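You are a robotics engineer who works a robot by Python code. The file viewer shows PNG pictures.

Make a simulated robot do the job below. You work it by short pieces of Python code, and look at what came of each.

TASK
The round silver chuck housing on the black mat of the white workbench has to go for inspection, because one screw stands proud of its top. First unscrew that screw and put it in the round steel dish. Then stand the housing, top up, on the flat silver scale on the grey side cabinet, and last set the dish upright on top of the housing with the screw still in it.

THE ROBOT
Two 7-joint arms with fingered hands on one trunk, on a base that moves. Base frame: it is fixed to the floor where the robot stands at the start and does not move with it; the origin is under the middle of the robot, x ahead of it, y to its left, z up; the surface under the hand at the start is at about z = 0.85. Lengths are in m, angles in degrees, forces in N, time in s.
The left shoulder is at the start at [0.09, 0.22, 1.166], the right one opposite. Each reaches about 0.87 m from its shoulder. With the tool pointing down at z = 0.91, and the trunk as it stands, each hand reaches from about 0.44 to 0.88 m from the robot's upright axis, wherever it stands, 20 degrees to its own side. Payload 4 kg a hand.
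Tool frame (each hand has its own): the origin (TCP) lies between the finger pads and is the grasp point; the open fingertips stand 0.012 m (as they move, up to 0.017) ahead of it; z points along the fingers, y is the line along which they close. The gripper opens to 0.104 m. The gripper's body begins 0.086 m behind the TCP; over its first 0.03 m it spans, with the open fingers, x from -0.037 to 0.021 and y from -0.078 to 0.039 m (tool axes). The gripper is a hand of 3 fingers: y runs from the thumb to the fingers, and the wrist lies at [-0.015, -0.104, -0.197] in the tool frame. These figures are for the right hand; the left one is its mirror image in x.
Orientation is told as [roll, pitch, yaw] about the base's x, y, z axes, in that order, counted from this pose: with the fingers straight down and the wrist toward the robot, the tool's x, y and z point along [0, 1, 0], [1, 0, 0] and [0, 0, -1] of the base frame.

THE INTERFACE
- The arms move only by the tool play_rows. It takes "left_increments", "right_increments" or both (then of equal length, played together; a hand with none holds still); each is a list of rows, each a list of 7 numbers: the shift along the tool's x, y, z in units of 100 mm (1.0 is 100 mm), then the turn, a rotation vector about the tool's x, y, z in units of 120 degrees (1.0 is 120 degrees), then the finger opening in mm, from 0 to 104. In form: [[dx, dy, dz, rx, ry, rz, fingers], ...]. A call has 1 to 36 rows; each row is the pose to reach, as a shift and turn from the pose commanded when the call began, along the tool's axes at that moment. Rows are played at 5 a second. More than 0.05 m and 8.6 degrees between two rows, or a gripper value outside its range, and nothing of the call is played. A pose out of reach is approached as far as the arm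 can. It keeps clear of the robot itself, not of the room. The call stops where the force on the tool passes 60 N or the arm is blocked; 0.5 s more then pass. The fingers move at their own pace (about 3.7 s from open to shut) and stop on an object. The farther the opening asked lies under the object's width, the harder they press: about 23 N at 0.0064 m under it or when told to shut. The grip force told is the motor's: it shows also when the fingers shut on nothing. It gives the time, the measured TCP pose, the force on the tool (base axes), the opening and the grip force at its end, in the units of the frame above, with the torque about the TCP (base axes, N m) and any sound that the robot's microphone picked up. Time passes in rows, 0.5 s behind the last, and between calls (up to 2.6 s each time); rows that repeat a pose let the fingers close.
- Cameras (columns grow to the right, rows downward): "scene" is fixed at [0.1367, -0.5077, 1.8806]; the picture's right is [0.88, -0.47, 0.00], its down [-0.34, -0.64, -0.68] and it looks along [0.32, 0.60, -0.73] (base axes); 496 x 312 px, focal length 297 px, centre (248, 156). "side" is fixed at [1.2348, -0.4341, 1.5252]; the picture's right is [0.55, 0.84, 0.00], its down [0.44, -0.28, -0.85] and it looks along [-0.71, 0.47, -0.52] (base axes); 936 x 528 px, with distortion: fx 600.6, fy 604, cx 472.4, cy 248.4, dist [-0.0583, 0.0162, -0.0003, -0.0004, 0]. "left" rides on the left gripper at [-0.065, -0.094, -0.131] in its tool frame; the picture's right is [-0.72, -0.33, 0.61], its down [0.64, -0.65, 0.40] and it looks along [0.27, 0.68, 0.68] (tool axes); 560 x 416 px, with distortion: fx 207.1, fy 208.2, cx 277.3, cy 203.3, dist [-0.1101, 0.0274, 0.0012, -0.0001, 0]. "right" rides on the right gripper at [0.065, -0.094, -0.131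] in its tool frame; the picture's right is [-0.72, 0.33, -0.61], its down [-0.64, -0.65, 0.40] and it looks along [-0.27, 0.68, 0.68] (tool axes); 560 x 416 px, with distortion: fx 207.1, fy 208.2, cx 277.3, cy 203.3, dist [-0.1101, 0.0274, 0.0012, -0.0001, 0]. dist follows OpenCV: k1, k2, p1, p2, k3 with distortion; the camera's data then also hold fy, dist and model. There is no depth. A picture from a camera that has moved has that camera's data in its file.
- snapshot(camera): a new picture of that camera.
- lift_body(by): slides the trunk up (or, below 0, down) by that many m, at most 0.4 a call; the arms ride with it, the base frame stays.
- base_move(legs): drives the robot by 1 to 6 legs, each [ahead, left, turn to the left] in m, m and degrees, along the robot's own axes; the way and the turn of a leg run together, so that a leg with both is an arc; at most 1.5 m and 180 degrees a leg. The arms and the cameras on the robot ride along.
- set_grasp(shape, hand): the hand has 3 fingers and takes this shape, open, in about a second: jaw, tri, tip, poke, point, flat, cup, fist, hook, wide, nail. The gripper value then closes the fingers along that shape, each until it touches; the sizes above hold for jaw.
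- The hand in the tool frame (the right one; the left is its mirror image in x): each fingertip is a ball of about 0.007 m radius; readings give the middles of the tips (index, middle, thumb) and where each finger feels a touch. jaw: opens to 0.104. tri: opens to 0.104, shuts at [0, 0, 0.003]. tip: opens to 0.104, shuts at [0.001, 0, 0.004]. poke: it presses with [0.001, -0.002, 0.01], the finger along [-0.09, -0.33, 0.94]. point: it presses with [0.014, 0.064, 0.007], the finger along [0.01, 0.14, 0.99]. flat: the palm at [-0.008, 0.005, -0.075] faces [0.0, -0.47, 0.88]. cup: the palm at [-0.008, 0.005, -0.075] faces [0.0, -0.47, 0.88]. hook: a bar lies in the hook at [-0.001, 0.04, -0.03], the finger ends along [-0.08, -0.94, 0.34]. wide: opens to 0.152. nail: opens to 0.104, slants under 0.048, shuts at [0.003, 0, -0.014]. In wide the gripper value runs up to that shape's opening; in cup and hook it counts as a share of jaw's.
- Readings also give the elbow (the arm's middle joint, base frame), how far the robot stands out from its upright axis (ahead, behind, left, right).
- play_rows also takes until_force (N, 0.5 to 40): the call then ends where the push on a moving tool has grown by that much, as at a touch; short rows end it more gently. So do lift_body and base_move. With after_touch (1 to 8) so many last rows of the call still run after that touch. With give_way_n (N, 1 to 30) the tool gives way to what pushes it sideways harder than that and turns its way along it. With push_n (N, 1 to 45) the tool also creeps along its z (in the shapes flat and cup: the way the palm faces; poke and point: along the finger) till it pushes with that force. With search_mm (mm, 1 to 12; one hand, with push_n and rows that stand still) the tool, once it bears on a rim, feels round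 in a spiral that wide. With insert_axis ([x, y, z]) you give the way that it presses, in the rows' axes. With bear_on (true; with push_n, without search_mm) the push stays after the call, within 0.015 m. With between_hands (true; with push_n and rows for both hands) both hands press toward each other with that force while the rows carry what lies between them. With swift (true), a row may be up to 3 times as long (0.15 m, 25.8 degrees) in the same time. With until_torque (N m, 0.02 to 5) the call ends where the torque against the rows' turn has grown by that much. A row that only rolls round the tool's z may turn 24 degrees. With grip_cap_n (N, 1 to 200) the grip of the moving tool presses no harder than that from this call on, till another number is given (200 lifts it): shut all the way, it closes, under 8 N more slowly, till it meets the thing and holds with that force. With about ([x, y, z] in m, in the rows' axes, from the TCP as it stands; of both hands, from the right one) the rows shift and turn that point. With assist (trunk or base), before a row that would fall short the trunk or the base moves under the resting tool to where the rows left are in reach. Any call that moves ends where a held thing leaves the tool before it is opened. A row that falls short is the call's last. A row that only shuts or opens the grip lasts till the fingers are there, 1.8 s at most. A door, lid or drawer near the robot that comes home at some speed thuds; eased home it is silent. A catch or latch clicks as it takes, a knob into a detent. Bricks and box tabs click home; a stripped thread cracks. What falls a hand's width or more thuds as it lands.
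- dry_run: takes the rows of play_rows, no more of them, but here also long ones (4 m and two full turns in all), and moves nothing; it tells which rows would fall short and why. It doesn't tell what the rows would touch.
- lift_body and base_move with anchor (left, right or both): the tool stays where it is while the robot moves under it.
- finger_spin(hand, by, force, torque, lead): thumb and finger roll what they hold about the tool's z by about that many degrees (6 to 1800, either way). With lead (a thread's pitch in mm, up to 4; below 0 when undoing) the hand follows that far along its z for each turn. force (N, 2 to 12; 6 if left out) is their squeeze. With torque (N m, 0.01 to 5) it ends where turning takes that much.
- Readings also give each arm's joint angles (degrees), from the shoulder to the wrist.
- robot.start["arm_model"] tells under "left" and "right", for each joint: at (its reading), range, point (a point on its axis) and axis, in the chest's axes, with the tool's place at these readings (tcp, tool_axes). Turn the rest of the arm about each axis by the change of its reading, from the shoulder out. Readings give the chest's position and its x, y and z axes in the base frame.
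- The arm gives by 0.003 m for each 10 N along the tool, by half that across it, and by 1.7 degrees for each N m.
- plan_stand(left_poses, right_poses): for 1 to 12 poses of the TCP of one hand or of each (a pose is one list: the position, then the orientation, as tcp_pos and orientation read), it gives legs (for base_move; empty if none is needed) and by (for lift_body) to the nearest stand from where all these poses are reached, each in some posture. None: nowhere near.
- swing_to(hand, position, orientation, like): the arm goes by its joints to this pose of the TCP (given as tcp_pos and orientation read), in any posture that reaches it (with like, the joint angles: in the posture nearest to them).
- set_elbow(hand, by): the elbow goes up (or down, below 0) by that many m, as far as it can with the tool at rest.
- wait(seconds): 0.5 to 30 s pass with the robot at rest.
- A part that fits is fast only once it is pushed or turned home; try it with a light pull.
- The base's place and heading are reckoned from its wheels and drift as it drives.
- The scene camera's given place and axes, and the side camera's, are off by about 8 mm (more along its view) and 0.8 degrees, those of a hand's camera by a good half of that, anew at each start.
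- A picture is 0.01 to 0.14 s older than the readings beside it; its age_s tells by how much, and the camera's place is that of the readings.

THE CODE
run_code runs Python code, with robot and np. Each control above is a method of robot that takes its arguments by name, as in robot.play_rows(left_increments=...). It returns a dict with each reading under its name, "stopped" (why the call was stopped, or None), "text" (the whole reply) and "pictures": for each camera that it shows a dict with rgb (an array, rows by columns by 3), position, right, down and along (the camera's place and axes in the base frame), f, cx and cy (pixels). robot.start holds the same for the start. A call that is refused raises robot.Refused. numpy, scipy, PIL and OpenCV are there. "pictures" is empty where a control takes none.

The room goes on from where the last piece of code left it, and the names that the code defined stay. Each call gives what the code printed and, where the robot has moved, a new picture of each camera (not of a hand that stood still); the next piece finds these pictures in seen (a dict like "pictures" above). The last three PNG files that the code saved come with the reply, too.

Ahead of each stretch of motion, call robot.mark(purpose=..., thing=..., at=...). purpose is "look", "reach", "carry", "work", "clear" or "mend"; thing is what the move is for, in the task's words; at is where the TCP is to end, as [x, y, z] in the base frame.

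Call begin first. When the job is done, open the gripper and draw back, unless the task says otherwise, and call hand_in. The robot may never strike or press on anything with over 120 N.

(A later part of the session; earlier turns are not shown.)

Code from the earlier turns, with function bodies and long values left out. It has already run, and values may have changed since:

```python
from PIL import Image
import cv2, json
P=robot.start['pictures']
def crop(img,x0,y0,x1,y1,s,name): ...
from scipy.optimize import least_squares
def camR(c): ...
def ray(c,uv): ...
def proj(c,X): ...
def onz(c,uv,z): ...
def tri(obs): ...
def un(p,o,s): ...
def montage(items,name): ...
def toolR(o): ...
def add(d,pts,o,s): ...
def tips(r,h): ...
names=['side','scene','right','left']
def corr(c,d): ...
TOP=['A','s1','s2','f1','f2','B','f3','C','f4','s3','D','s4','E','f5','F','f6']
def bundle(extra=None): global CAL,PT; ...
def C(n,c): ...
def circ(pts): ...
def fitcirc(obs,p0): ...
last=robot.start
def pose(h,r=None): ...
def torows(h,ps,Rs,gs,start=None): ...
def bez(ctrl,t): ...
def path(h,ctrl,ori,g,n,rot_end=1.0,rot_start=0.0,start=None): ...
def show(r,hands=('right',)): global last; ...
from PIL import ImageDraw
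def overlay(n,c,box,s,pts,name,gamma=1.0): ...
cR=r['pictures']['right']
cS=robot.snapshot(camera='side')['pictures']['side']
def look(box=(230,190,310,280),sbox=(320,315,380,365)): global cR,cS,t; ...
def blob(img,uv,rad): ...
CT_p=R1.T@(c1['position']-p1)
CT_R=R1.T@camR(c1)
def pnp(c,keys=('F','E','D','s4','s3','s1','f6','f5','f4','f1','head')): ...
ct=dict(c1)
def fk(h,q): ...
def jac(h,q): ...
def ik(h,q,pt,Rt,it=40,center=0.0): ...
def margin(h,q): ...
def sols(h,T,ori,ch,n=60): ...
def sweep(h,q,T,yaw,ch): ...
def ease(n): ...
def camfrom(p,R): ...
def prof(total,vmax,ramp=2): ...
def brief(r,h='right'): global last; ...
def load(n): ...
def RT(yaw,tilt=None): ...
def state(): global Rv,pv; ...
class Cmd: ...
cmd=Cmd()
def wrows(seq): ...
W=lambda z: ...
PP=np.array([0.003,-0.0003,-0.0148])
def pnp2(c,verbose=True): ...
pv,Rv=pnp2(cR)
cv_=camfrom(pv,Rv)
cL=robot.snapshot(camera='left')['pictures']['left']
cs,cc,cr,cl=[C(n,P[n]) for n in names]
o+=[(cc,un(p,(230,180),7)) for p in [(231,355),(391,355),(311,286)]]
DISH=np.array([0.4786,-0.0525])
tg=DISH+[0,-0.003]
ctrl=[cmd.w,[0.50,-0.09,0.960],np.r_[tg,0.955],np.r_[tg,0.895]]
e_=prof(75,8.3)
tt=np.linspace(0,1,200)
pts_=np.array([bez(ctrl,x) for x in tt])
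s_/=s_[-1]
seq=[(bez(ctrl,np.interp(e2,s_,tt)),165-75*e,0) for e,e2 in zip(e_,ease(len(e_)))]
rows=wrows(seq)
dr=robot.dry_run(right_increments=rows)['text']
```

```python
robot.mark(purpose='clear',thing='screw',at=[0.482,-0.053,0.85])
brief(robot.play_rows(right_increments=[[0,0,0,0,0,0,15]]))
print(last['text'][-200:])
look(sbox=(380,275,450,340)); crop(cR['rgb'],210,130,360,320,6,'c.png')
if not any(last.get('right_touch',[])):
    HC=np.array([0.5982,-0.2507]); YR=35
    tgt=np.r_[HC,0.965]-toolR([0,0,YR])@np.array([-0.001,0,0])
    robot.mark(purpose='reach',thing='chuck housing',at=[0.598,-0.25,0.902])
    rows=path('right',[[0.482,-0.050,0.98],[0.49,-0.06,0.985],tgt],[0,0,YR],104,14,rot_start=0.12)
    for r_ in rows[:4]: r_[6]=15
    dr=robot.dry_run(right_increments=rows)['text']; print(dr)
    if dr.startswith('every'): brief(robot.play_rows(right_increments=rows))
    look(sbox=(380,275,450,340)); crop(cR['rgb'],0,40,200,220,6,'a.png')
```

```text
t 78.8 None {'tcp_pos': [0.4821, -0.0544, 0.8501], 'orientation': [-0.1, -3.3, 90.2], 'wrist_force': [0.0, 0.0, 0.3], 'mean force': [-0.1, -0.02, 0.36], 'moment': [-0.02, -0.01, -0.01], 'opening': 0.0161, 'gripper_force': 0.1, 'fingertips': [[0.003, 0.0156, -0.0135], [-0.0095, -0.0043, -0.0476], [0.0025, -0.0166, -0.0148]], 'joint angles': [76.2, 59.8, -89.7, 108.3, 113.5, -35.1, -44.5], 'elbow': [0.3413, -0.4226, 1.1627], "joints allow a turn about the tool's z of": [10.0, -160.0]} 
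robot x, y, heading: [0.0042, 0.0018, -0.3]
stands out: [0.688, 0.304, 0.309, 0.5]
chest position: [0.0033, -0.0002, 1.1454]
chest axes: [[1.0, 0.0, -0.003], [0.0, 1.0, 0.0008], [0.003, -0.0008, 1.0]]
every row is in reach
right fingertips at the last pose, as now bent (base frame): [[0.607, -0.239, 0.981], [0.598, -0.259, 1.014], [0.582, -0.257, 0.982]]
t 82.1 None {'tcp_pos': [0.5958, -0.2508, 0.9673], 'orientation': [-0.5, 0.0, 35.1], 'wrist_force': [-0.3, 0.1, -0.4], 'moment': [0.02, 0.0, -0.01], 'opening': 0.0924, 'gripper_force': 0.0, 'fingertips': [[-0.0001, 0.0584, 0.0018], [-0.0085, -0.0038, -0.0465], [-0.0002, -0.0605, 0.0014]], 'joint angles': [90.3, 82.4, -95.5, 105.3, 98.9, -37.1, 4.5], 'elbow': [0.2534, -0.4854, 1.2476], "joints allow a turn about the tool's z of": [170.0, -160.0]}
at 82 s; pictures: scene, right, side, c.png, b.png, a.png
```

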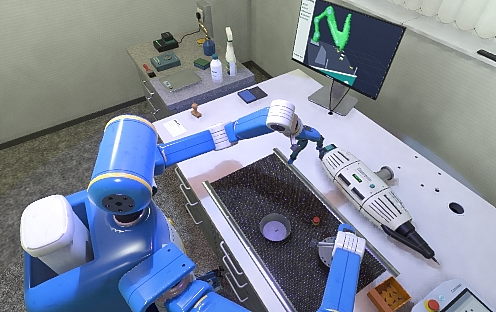

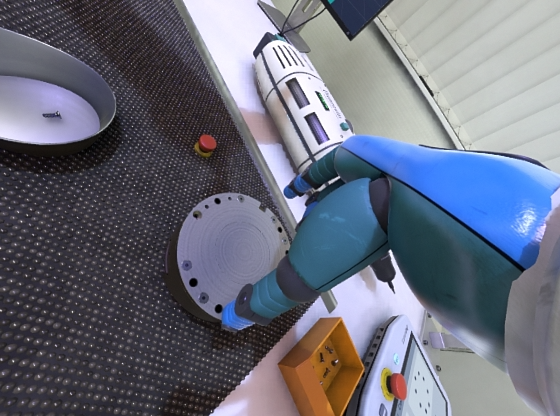

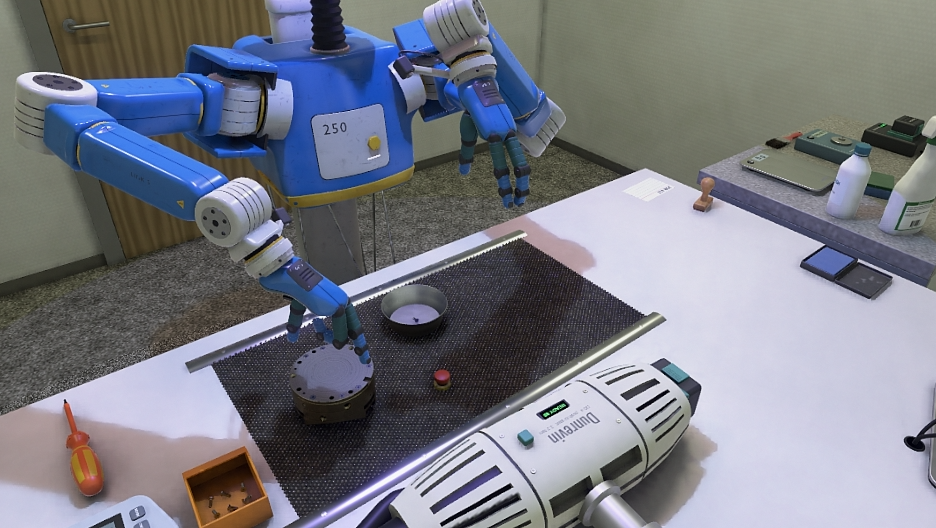

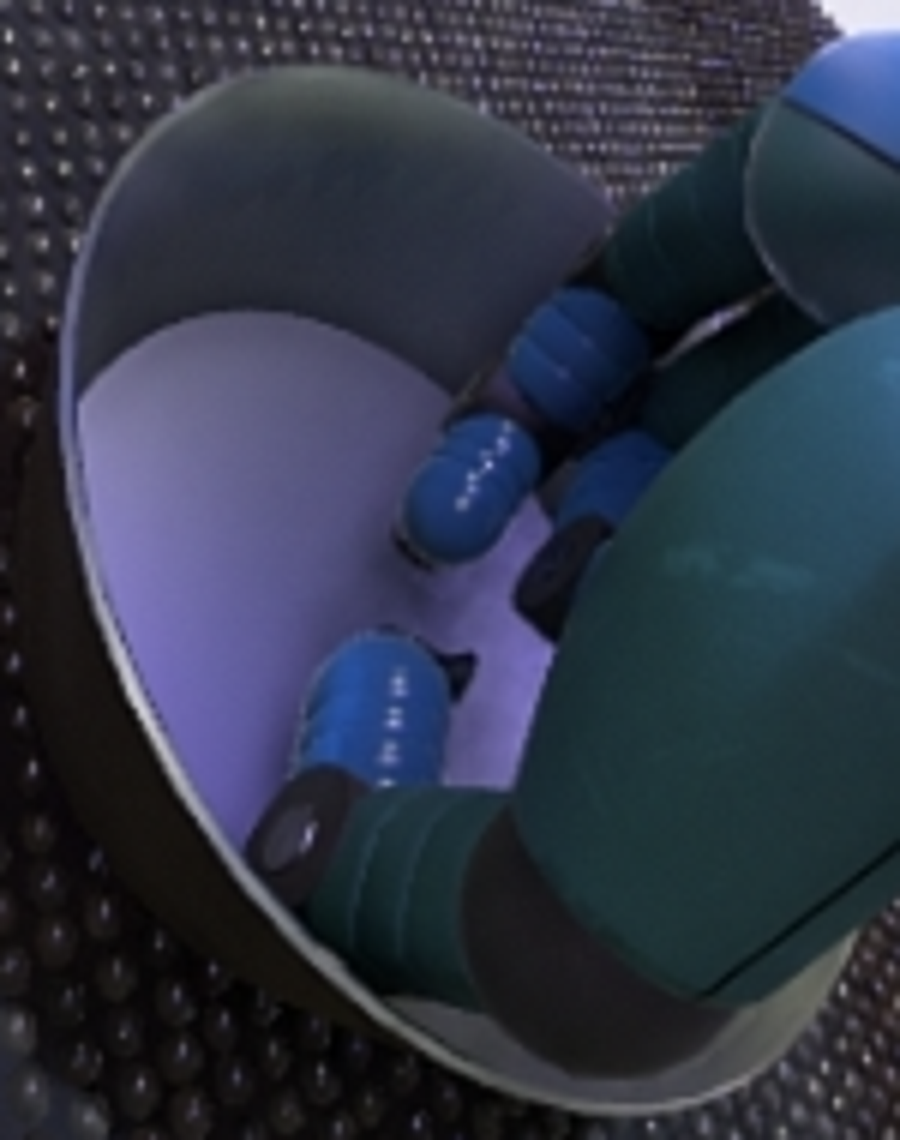

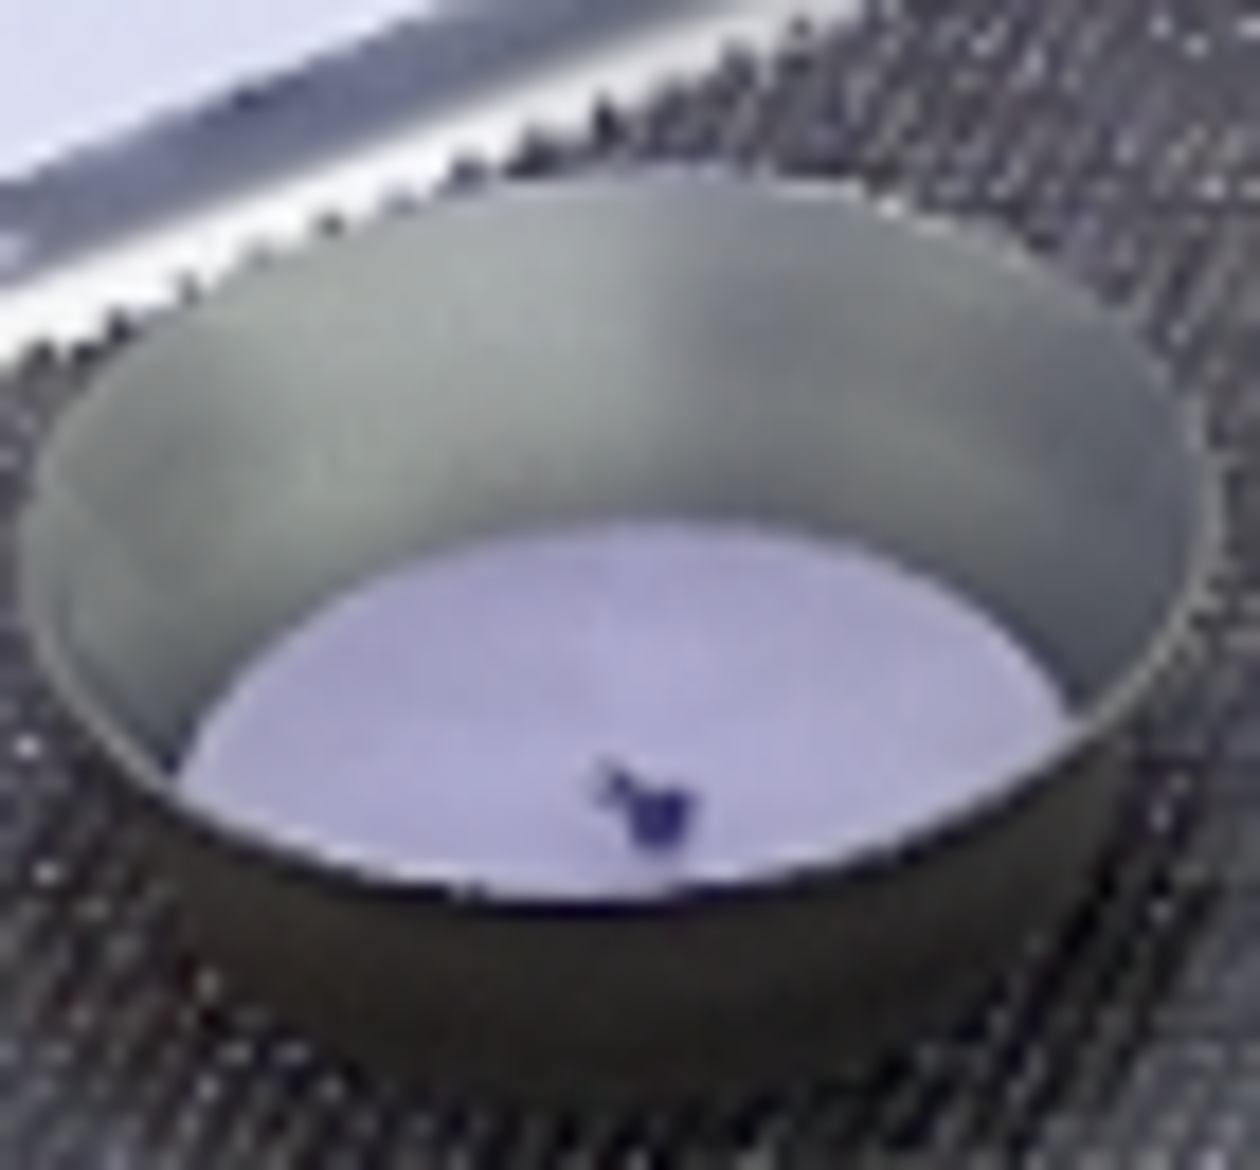

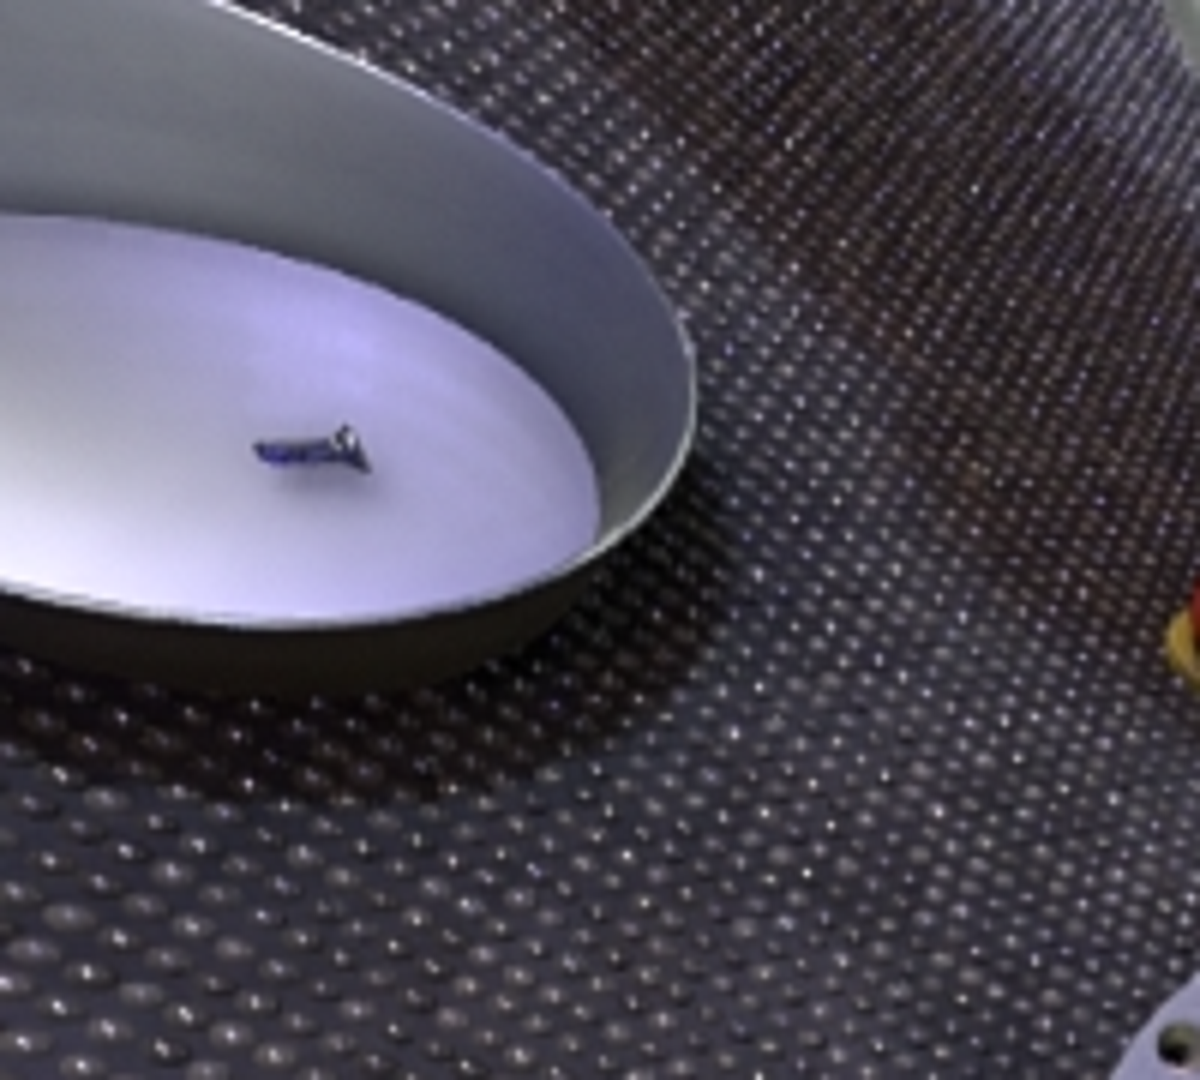

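```python
cL=robot.snapshot(camera='left')['pictures']['left']
o=[(cs,un(p,(380,275),18)) for p in [(22,550),(1222,510),(660,160),(620,905),(200,285),(1070,270),(1080,745),(180,800)]]
pv,Rv=pnp2(cR); cv_=camfrom(pv,Rv)
o+=[(cv_,un(p,(0,40),6)) for p in [(697,390),(280,630),(500,132),(600,552),(10,590),(225,2)]]
print('dish rim',fitcirc(o,[.48,-.05,.89,.057]))
print('floor: wall base',[onz(cc,p,0)[:2] for p in [(0,149),(70,125),(140,101)]],[onz(cs,p,0)[:2] for p in [(560,146),(640,176),(420,170),(110,263),(0,296)]])
print('wheel',onz(cc,(218,272),0.05),'handles',onz(cc,(223,245),.72))
for z in (.885,.889,.893):
    print(z,'scale scene',[onz(cc,un(p,(120,10),8),z)[:2] for p in [(305,552),(405,660),(660,558),(555,462)]])
    print(z,'scale side',[onz(cs,un(p,(686,100),5),z)[:2] for p in [(400,240),(258,320),(660,460)]])
print({k:PT[k] for k in ('sbut','disp','cap','dial','cab1','stamp')})
ch=np.array(last['chest position']); qL=np.array(last['left_joint angles'])
for yl in (-30,-45,-60):
    q=qL.copy(); p0,R0_=pose('left')
    for u in np.linspace(0,1,12)[1:]:
        q,e=ik('left',q,p0+(np.array([.48,-.054,.88])-p0)*u-ch,toolR([0,0,yl*u]),center=3)
    print(yl,np.round(q),margin('left',q).min(),fk('left',q)[2][3]+ch)
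    print(robot.dry_run(left_increments=path('left',[[.49,-.05,1.05],[.48,-.054,.88]],[0,0,yl],104,14))['text'][:200])
```

```text
pnp ['A', 's1', 's2', 'B', 'F'] maxres 0.2 tcp [ 0.5964 -0.2503  0.9668] orig head in tool [0.0523 0.0011 0.034 ]
dish rim (array([ 0.4789, -0.0537,  0.8889,  0.0585]), np.float64(0.0013622232023177208))
floor: wall base [array([-0.9805,  2.1573]), array([-0.3941,  2.212 ]), array([0.2958, 2.2764])] [array([-1.5951,  2.12  ]), array([-0.9762,  2.2301]), array([-1.7477,  1.1399]), array([-1.6107, -0.5866]), array([-1.5796, -1.0297])]
wheel [0.2965 0.2251 0.05  ] handles [0.3021 0.0486 0.72  ]
0.885 scale scene [array([0.3704, 1.1366]), array([0.395, 0.965]), array([0.6046, 1.0017]), array([0.5815, 1.1695])]
0.885 scale side [array([0.364 , 1.1402]), array([0.3922, 0.9696]), array([0.6058, 0.9993])]
0.889 scale scene [array([0.3695, 1.1299]), array([0.394 , 0.9591]), array([0.6027, 0.9956]), array([0.5797, 1.1627])]
0.889 scale side [array([0.3694, 1.1304]), array([0.3975, 0.9608]), array([0.6097, 0.9903])]
0.893 scale scene [array([0.3686, 1.1233]), array([0.3929, 0.9531]), array([0.6008, 0.9895]), array([0.5779, 1.1559])]
0.893 scale side [array([0.3749, 1.1205]), array([0.4029, 0.952 ]), array([0.6137, 0.9814])]
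{'sbut': array([0.4086, 1.0017, 0.8911]), 'disp': array([0.4025, 1.0543, 0.8892]), 'cap': array([0.685 , 0.9608, 1.0422]), 'dial': array([0.4892, 1.2979, 0.9254]), 'cab1': array([0.3485, 0.8704, 0.8717]), 'stamp': array([0.4629, 0.7475, 0.9099])}
-30 [ 55.  31. -60. 117.  36. -83.  56.] 26.5574034009244 [0.3566 0.3234 1.0116]
every row is in reach
left fingertips at the last pose, as now bent (base frame): [[0.526, -0.087, 0.879], [0.535, -0.073, 0.878], [0.428, -0.023, 0.879]]
-45 [ 52.  32. -55. 116.  43. -76.  37.] 28.060187645986986 [0.3463 0.3349 1.0017]
every row is in reach
left fingertips at the last pose, as now bent (base frame): [[0.515, -0.098, 0.879], [0.528, -0.087, 0.878], [0.437, -0.011, 0.88]]
-60 [ 50.  33. -52. 113.  53. -72.  16.] 31.385980814325038 [0.341  0.3385 0.9956]
every row is in reach
left fingertips at the last pose, as now bent (base frame): [[0.502, -0.106, 0.879], [0.518, -0.098, 0.878], [0.449, -0.002, 0.88]]
at 85 s; pictures: scene, side
```

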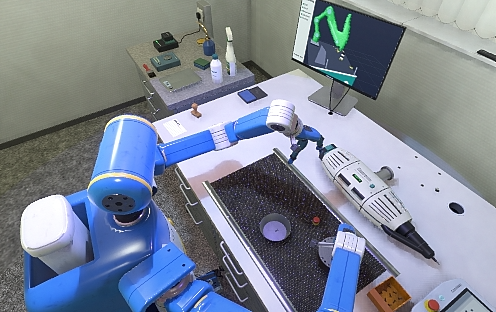

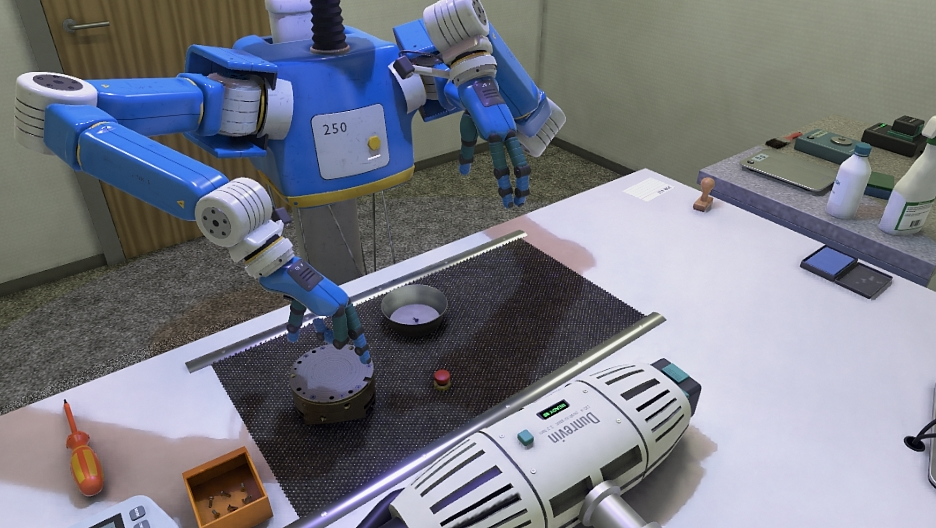

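```python
robot.mark(purpose='reach',thing='chuck housing',at=[0.598,-0.25,0.902])
brief(robot.set_grasp(shape='wide',hand='right'))
robot.mark(purpose='reach',thing='steel dish',at=[0.479,-0.054,0.878])
brief(robot.set_grasp(shape='wide',hand='left'),'left')
DISH=np.array([0.4789,-0.0537]); YL=-40
robot.mark(purpose='reach',thing='chuck housing and steel dish',at=[0.598,-0.25,0.902])
tR=np.r_[HC,0.922]-toolR([0,0,YR])@np.array([-0.0012,0,0])
tL=np.r_[DISH,0.905]-toolR([0,0,YL])@np.array([0.0012,0,0])
rl=path('left',[[tL[0]+.005,tL[1],1.06],tL],[0,0,YL],145,13)
rr=path('right',[[tR[0],tR[1],0.95],tR],[0,0,YR],148,13,start=(pv,pose('right')[1]))
r=robot.play_rows(left_increments=rl,right_increments=rr); brief(r); brief(r,'left')
crop(robot.snapshot(camera='side')['pictures']['side']['rgb'],260,230,480,440,5,'a.png')
```

```text
t 85.7 None {'tcp_pos': [0.596, -0.2501, 0.966], 'orientation': [-0.5, 0.1, 35.1], 'wrist_force': [0.6, -0.3, 0.4], 'moment': [-0.03, -0.01, 0.03], 'opening': 0.1486, 'gripper_force': 0.2, 'fingertips': [[0.0063, 0.0812, -0.0132], [-0.0107, 0.0778, -0.011], [-0.0015, -0.0833, -0.0141]], 'joint angles': [90.3, 82.4, -95.5, 105.3, 98.8, -37.1, 4.5], 'elbow': [0.2534, -0.4854, 1.2476]} 
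t 86.6 None {'tcp_pos': [0.6126, 0.002, 1.1587], 'orientation': [0.1, 0.2, 0.2], 'wrist_force': [-0.3, 0.2, 0.3], 'moment': [-0.03, 0.01, 0.0], 'opening': 0.1516, 'gripper_force': 0.0, 'fingertips': [[-0.0056, 0.0816, -0.0147], [0.0119, 0.0828, -0.0127], [0.0001, -0.0831, -0.014]], 'joint angles': [80.7, 21.6, -27.9, 88.7, 38.5, -115.4, 50.6], 'elbow': [0.4106, 0.2392, 1.1418]} 
t 90.3 None {'tcp_pos': [0.5966, -0.25, 0.9213], 'orientation': [0.0, 0.3, 34.5], 'wrist_force': [0.8, -0.7, -0.2], 'moment': [-0.03, -0.02, -0.02], 'opening': 0.1501, 'gripper_force': 0.1, 'fingertips': [[0.006, 0.0812, -0.0131], [-0.0102, 0.0811, -0.0126], [-0.0001, -0.0821, -0.0143]], 'joint angles': [86.3, 80.0, -97.2, 104.2, 95.0, -32.4, 6.6], 'elbow': [0.2616, -0.4832, 1.2322], "joints allow a turn about the tool's z of": [0.0, -160.0]} 
t 90.3 None {'tcp_pos': [0.477, -0.0545, 0.9074], 'orientation': [0.1, 0.3, -40.1], 'wrist_force': [0.6, 0.6, 1.0], 'moment': [-0.01, 0.04, -0.01], 'opening': 0.1465, 'gripper_force': 0.0, 'fingertips': [[-0.0057, 0.0792, -0.0117], [0.0114, 0.0801, -0.0103], [0.0003, -0.0804, -0.0126]], 'joint angles': [59.0, 35.2, -58.2, 119.0, 45.1, -78.4, 47.0], 'elbow': [0.3638, 0.3354, 1.0362], "joints allow a turn about the tool's z of": [210.0, -120.0]}
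at 90 s; pictures: scene, right, left, side, a.png
```

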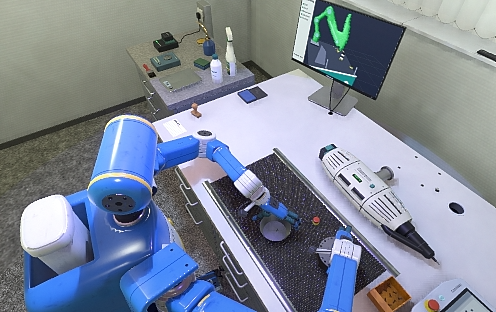

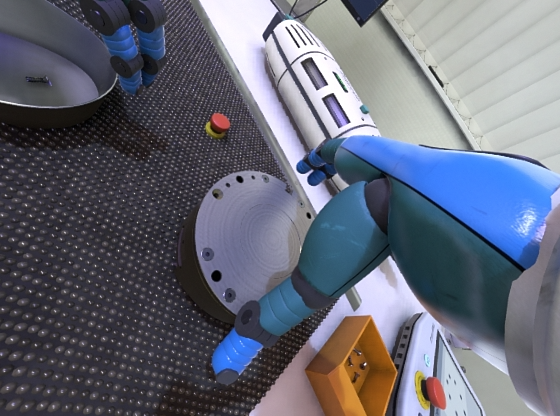

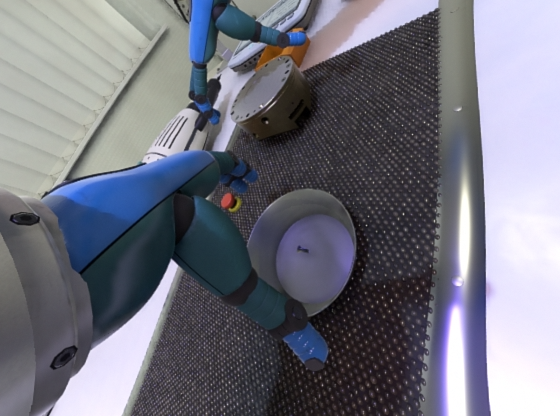

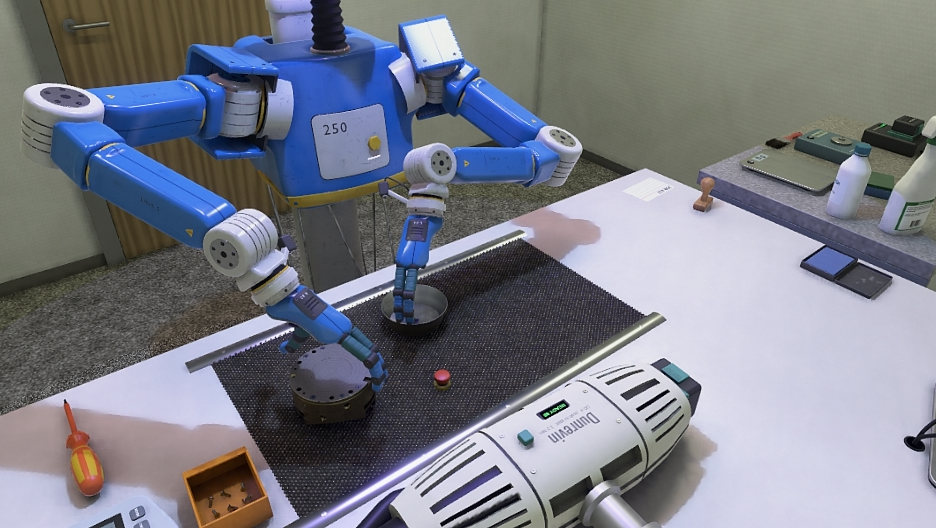

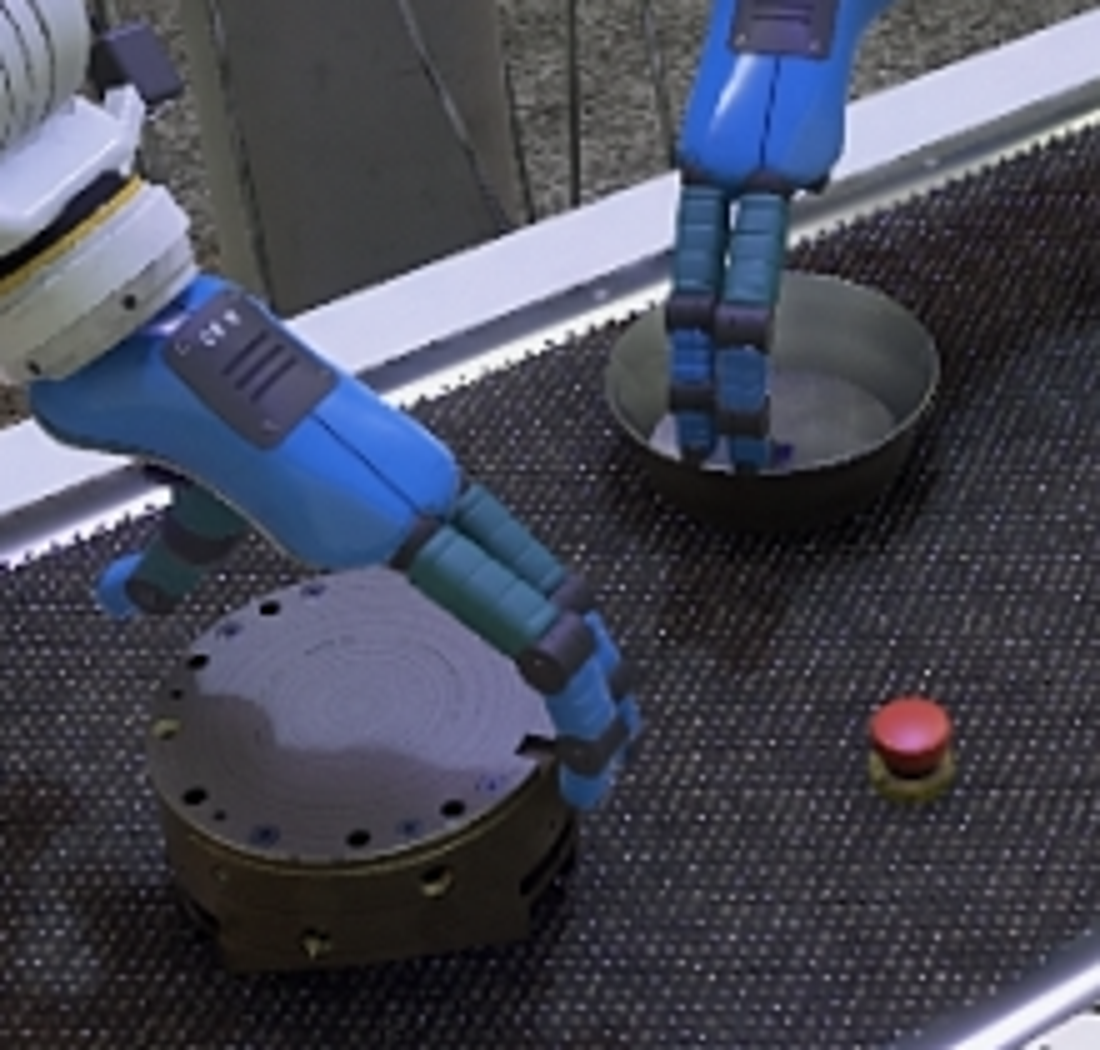

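```python
V2={k:dict(v) for k,v in seen.items()}
def onx(c,uv,x=0): o,v=ray(c,uv); return o+v*(x-o[0])/v[0]
def rect_tool(c,xp):
    gy=np.linspace(-.11,.11,880); gz=np.linspace(-.10,.02,480); Y,Zg=np.meshgrid(gy,gz)
    uv=proj(ct,np.c_[np.full(Y.size,xp),Y.ravel(),Zg.ravel()]).reshape(480,880,2).astype(np.float32)
    im=Image.fromarray(cv2.remap(c['rgb'],uv[...,0],uv[...,1],cv2.INTER_CUBIC)); d=ImageDraw.Draw(im)
    for y in (-.06,.06): d.line([(y+.11)*4000,0,(y+.11)*4000,480],fill='red')
    for z in (0,-.02,-.04): d.line([0,(z+.1)*4000,880,(z+.1)*4000],fill='yellow')
    return im
m=Image.new('RGB',(880,960)); m.paste(rect_tool(P['right'],.002),(0,0)); m.paste(rect_tool(V2['right'],.002),(0,480)); m.save('a.png')
pv,Rv=pnp2(V2['right'])
a=np.linspace(0,2*np.pi,40); overlay('left',V2['left'],(225,40,375,330),5,{'r':np.c_[DISH[0]+.0585*np.cos(a),DISH[1]+.0585*np.sin(a),.8889+0*a],'h':np.c_[HC[0]+.0595*np.cos(a),HC[1]+.0595*np.sin(a),.924+0*a]},'b.png',.7)
```

```text
pnp ['A', 's1', 's2', 'B', 'F'] maxres 0.2 tcp [ 0.5971 -0.2495  0.9227] orig head in tool [ 0.0517 -0.0005 -0.0097]
at 90 s; pictures: a.png, b.png
```

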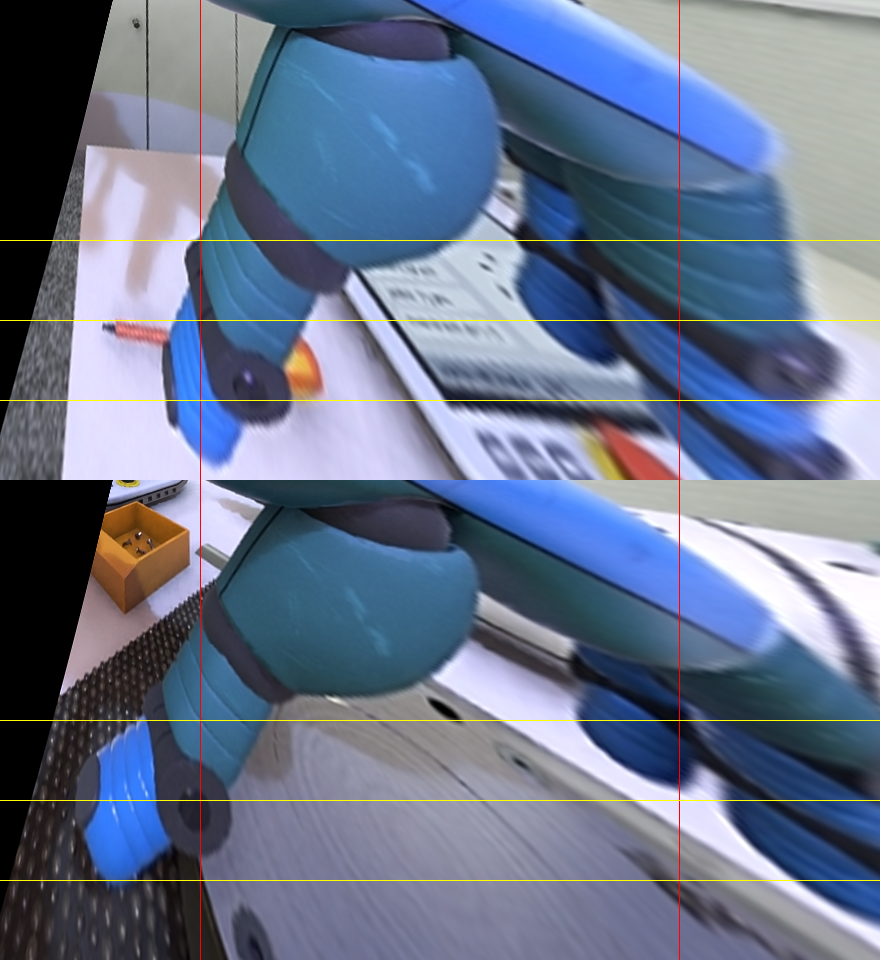

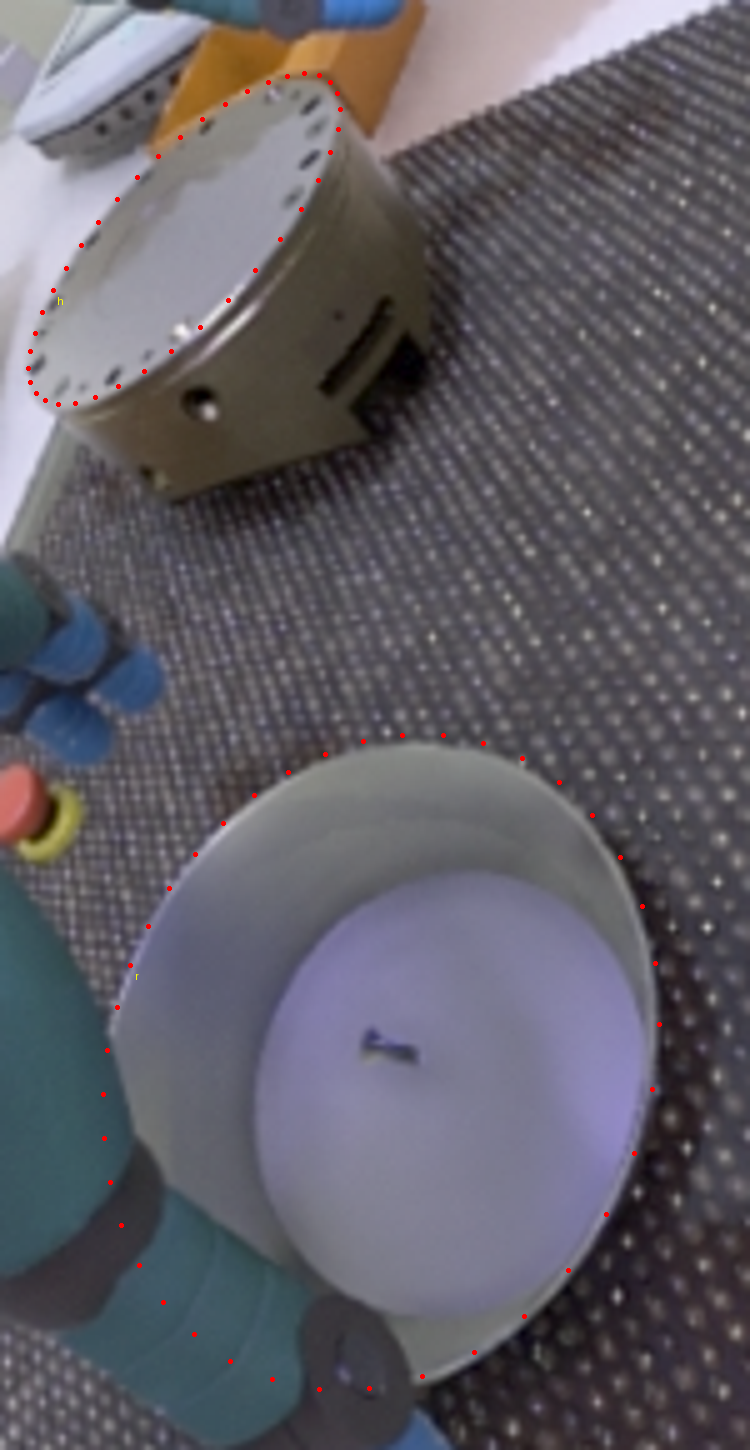

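```python
def intool(c,uv,p,R,x):
    o,v=ray(c,uv); o=R.T@(o-p); v=R.T@v; return o+v*(x-o[0])/v[0]
for n_,uv in dict(mcp=(418,542),pip=(557,655),dip=(590,752),tip=(584,788)).items(): print('wide',n_,intool(cs,un(uv,(260,230),5),pv,Rv,-.0105))
for n_,uv in dict(mcp=(205,530),ip=(155,585),tip=(120,595)).items(): print('wide thumb',n_,intool(cs,un(uv,(260,230),5),pv,Rv,0))
pl,Rl=pose('left',robot.start)
for n_,uv in dict(mcp=(358,55),pip=(415,335),dip=(445,490),tip=(462,578)).items(): print('jaw',n_,intool(cs,un(uv,(450,130),8),pl,Rl,-.0064))
c2=C('left',V2['left'])
def rect_cam(c,p,R,xp):
    gy=np.linspace(-.11,.11,880); gz=np.linspace(-.11,.02,520); Y,Zg=np.meshgrid(gy,gz)
    uv=proj(c,p+np.c_[np.full(Y.size,xp),Y.ravel(),Zg.ravel()]@R.T).reshape(520,880,2).astype(np.float32)
    im=Image.fromarray(np.clip(cv2.remap(c['rgb'],uv[...,0],uv[...,1],cv2.INTER_CUBIC)*1.4,0,255).astype(np.uint8)); d=ImageDraw.Draw(im)
    for y in (-.06,.06): d.line([(y+.11)*4000,0,(y+.11)*4000,520],fill='red')
    for z in (0,-.02,-.04): d.line([0,(z+.11)*4000,880,(z+.11)*4000],fill='yellow')
    return im
m=Image.new('RGB',(1760,1040)); m.paste(rect_cam(c2,pv,Rv,.005),(0,0)); m.paste(rect_cam(C('side',V2['side']),pv,Rv,-.0105),(0,520))
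m.paste(rect_cam(C('left',cL),np.array([0.5964,-0.2503,0.9668]),toolR([-.5,0,35.1]),.002),(880,0)); m.paste(rect_cam(C('side',cS),np.array([0.5964,-0.2503,0.9668]),toolR([-.5,0,35.1]),.002),(880,520))
m.save('a.png')
```

```text
wide mcp [-0.0105  0.0354 -0.0803]
wide pip [-0.0105  0.0757 -0.0553]
wide dip [-0.0105  0.0832 -0.0232]
wide tip [-0.0105  0.0801 -0.0086]
wide thumb mcp [ 0.     -0.0458 -0.0486]
wide thumb ip [ 0.     -0.0681 -0.0204]
wide thumb tip [ 0.     -0.0822 -0.0115]
jaw mcp [-0.0064  0.0248 -0.0762]
jaw pip [-0.0064  0.0431 -0.034 ]
jaw dip [-0.0064  0.0531 -0.0101]
jaw tip [-0.0064  0.0587  0.0036]
at 90 s; pictures: a.png
```

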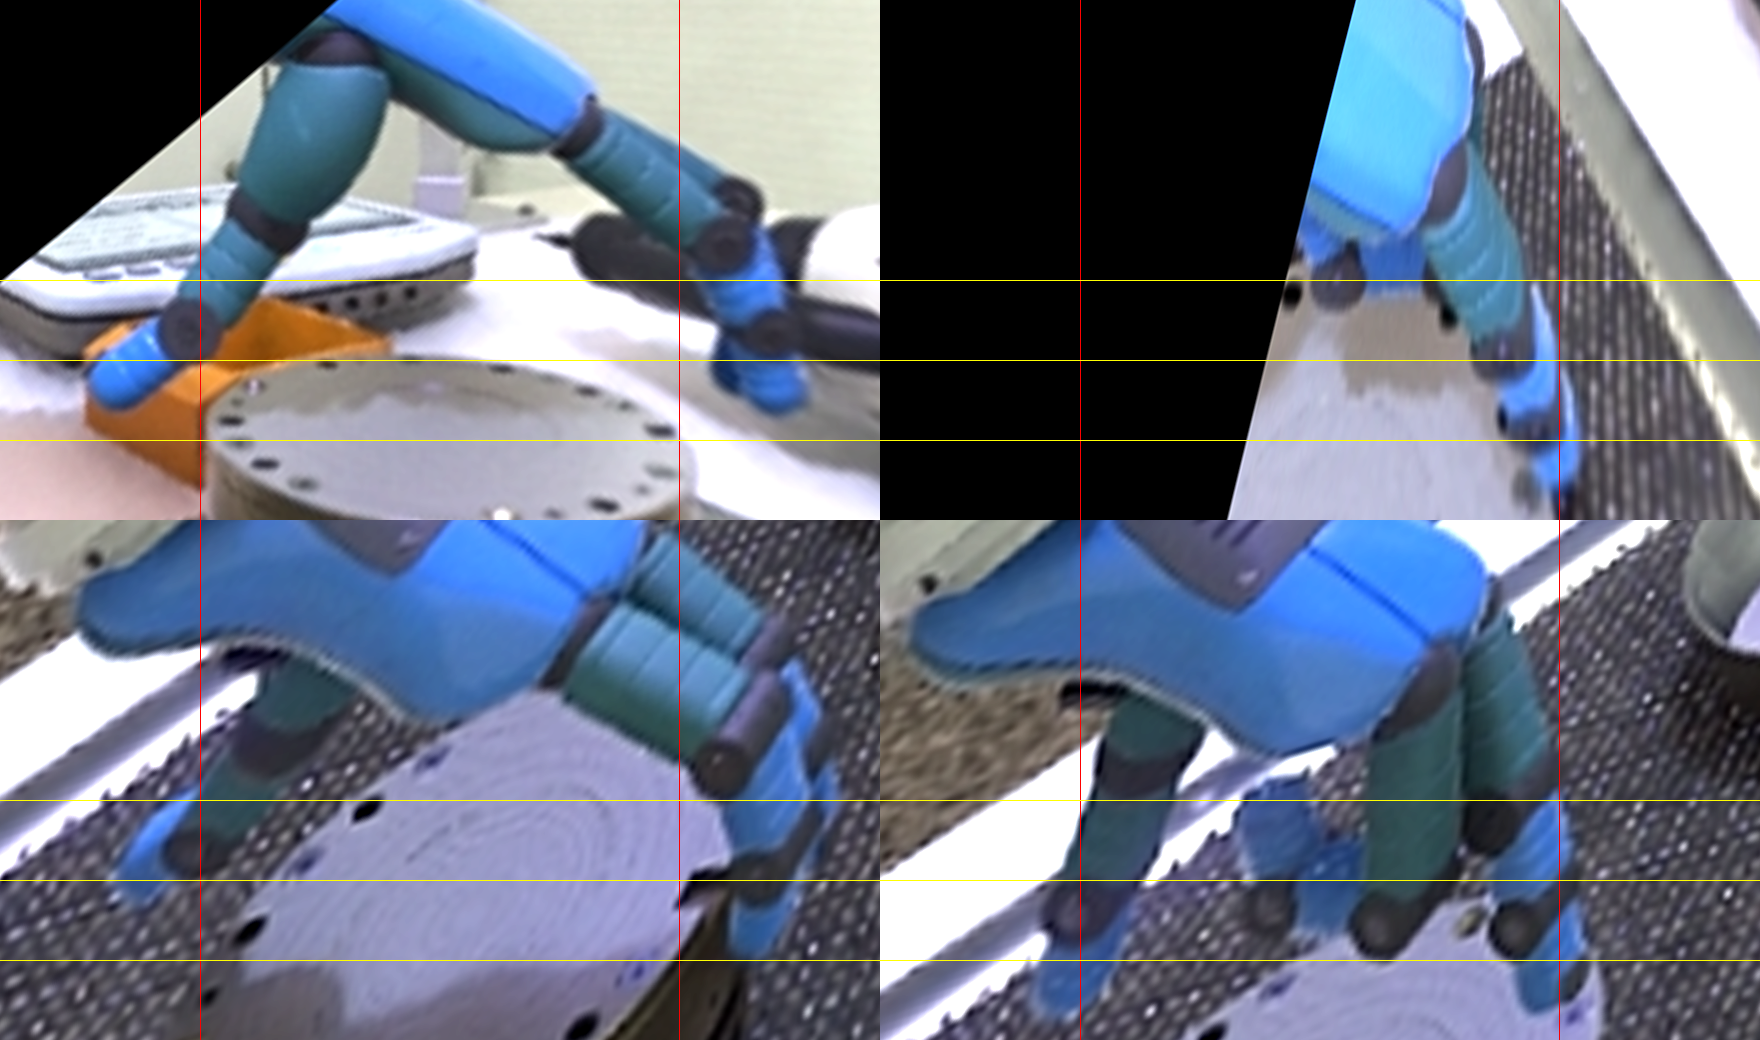

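```python
robot.mark(purpose='reach',thing='chuck housing',at=[0.597,-0.251,0.910])
RR=toolR([0,0,YR]); tR2=np.r_[HC,0.910]-RR@np.array([-0.0012,0.0015,0])
rows=path('right',[tR2],[0,0,YR],140,3,start=(pv,pose('right')[1])); rows.append(rows[-1][:6]+[0]); rows.append(rows[-1])
brief(robot.play_rows(right_increments=rows,grip_cap_n=200))
def prof_view(name='a.png'):
    global pv,Rv,cR,cL,cS
    cR=robot.snapshot(camera='right')['pictures']['right']; cL=robot.snapshot(camera='left')['pictures']['left']; cS=robot.snapshot(camera='side')['pictures']['side']
    pv,Rv=pnp2(cR)
    montage([(np.clip((cL['rgb']/255.)**.7*255,0,255),(180,0,340,150),6),(np.clip((cS['rgb']/255.)**.7*255,0,255),(270,300,400,440),6)],name)
prof_view(); G0=cR
```

```text
t 93.5 None {'tcp_pos': [0.5977, -0.2499, 0.9108], 'orientation': [0.3, 0.0, 35.2], 'wrist_force': [1.9, 0.4, 2.7], 'mean force': [1.66, 0.52, 2.04], 'moment': [-0.05, 0.14, 0.1], 'opening': 0.1181, 'gripper_force': 23.0, 'fingertips': [[0.0063, 0.0641, -0.0011], [-0.0115, 0.0636, 0.0006], [0.0003, -0.065, -0.0025]], 'touch': [[0.0064, 0.0586, -0.0118], [-0.0112, 0.0595, 0.001], [0.0007, -0.0587, -0.0129]], 'joint angles': [85.5, 79.3, -98.5, 103.5, 95.7, -30.3, 4.9], 'elbow': [0.2668, -0.48, 1.2293], "joints allow a turn about the tool's z of": [0.0, 0.0]} 
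pnp ['A', 's1', 's2', 'F'] maxres 0.1 tcp [ 0.5969 -0.2499  0.9104] orig head in tool [ 0.0521  0.0005 -0.0219]
at 94 s; pictures: scene, right, side, a.png
```

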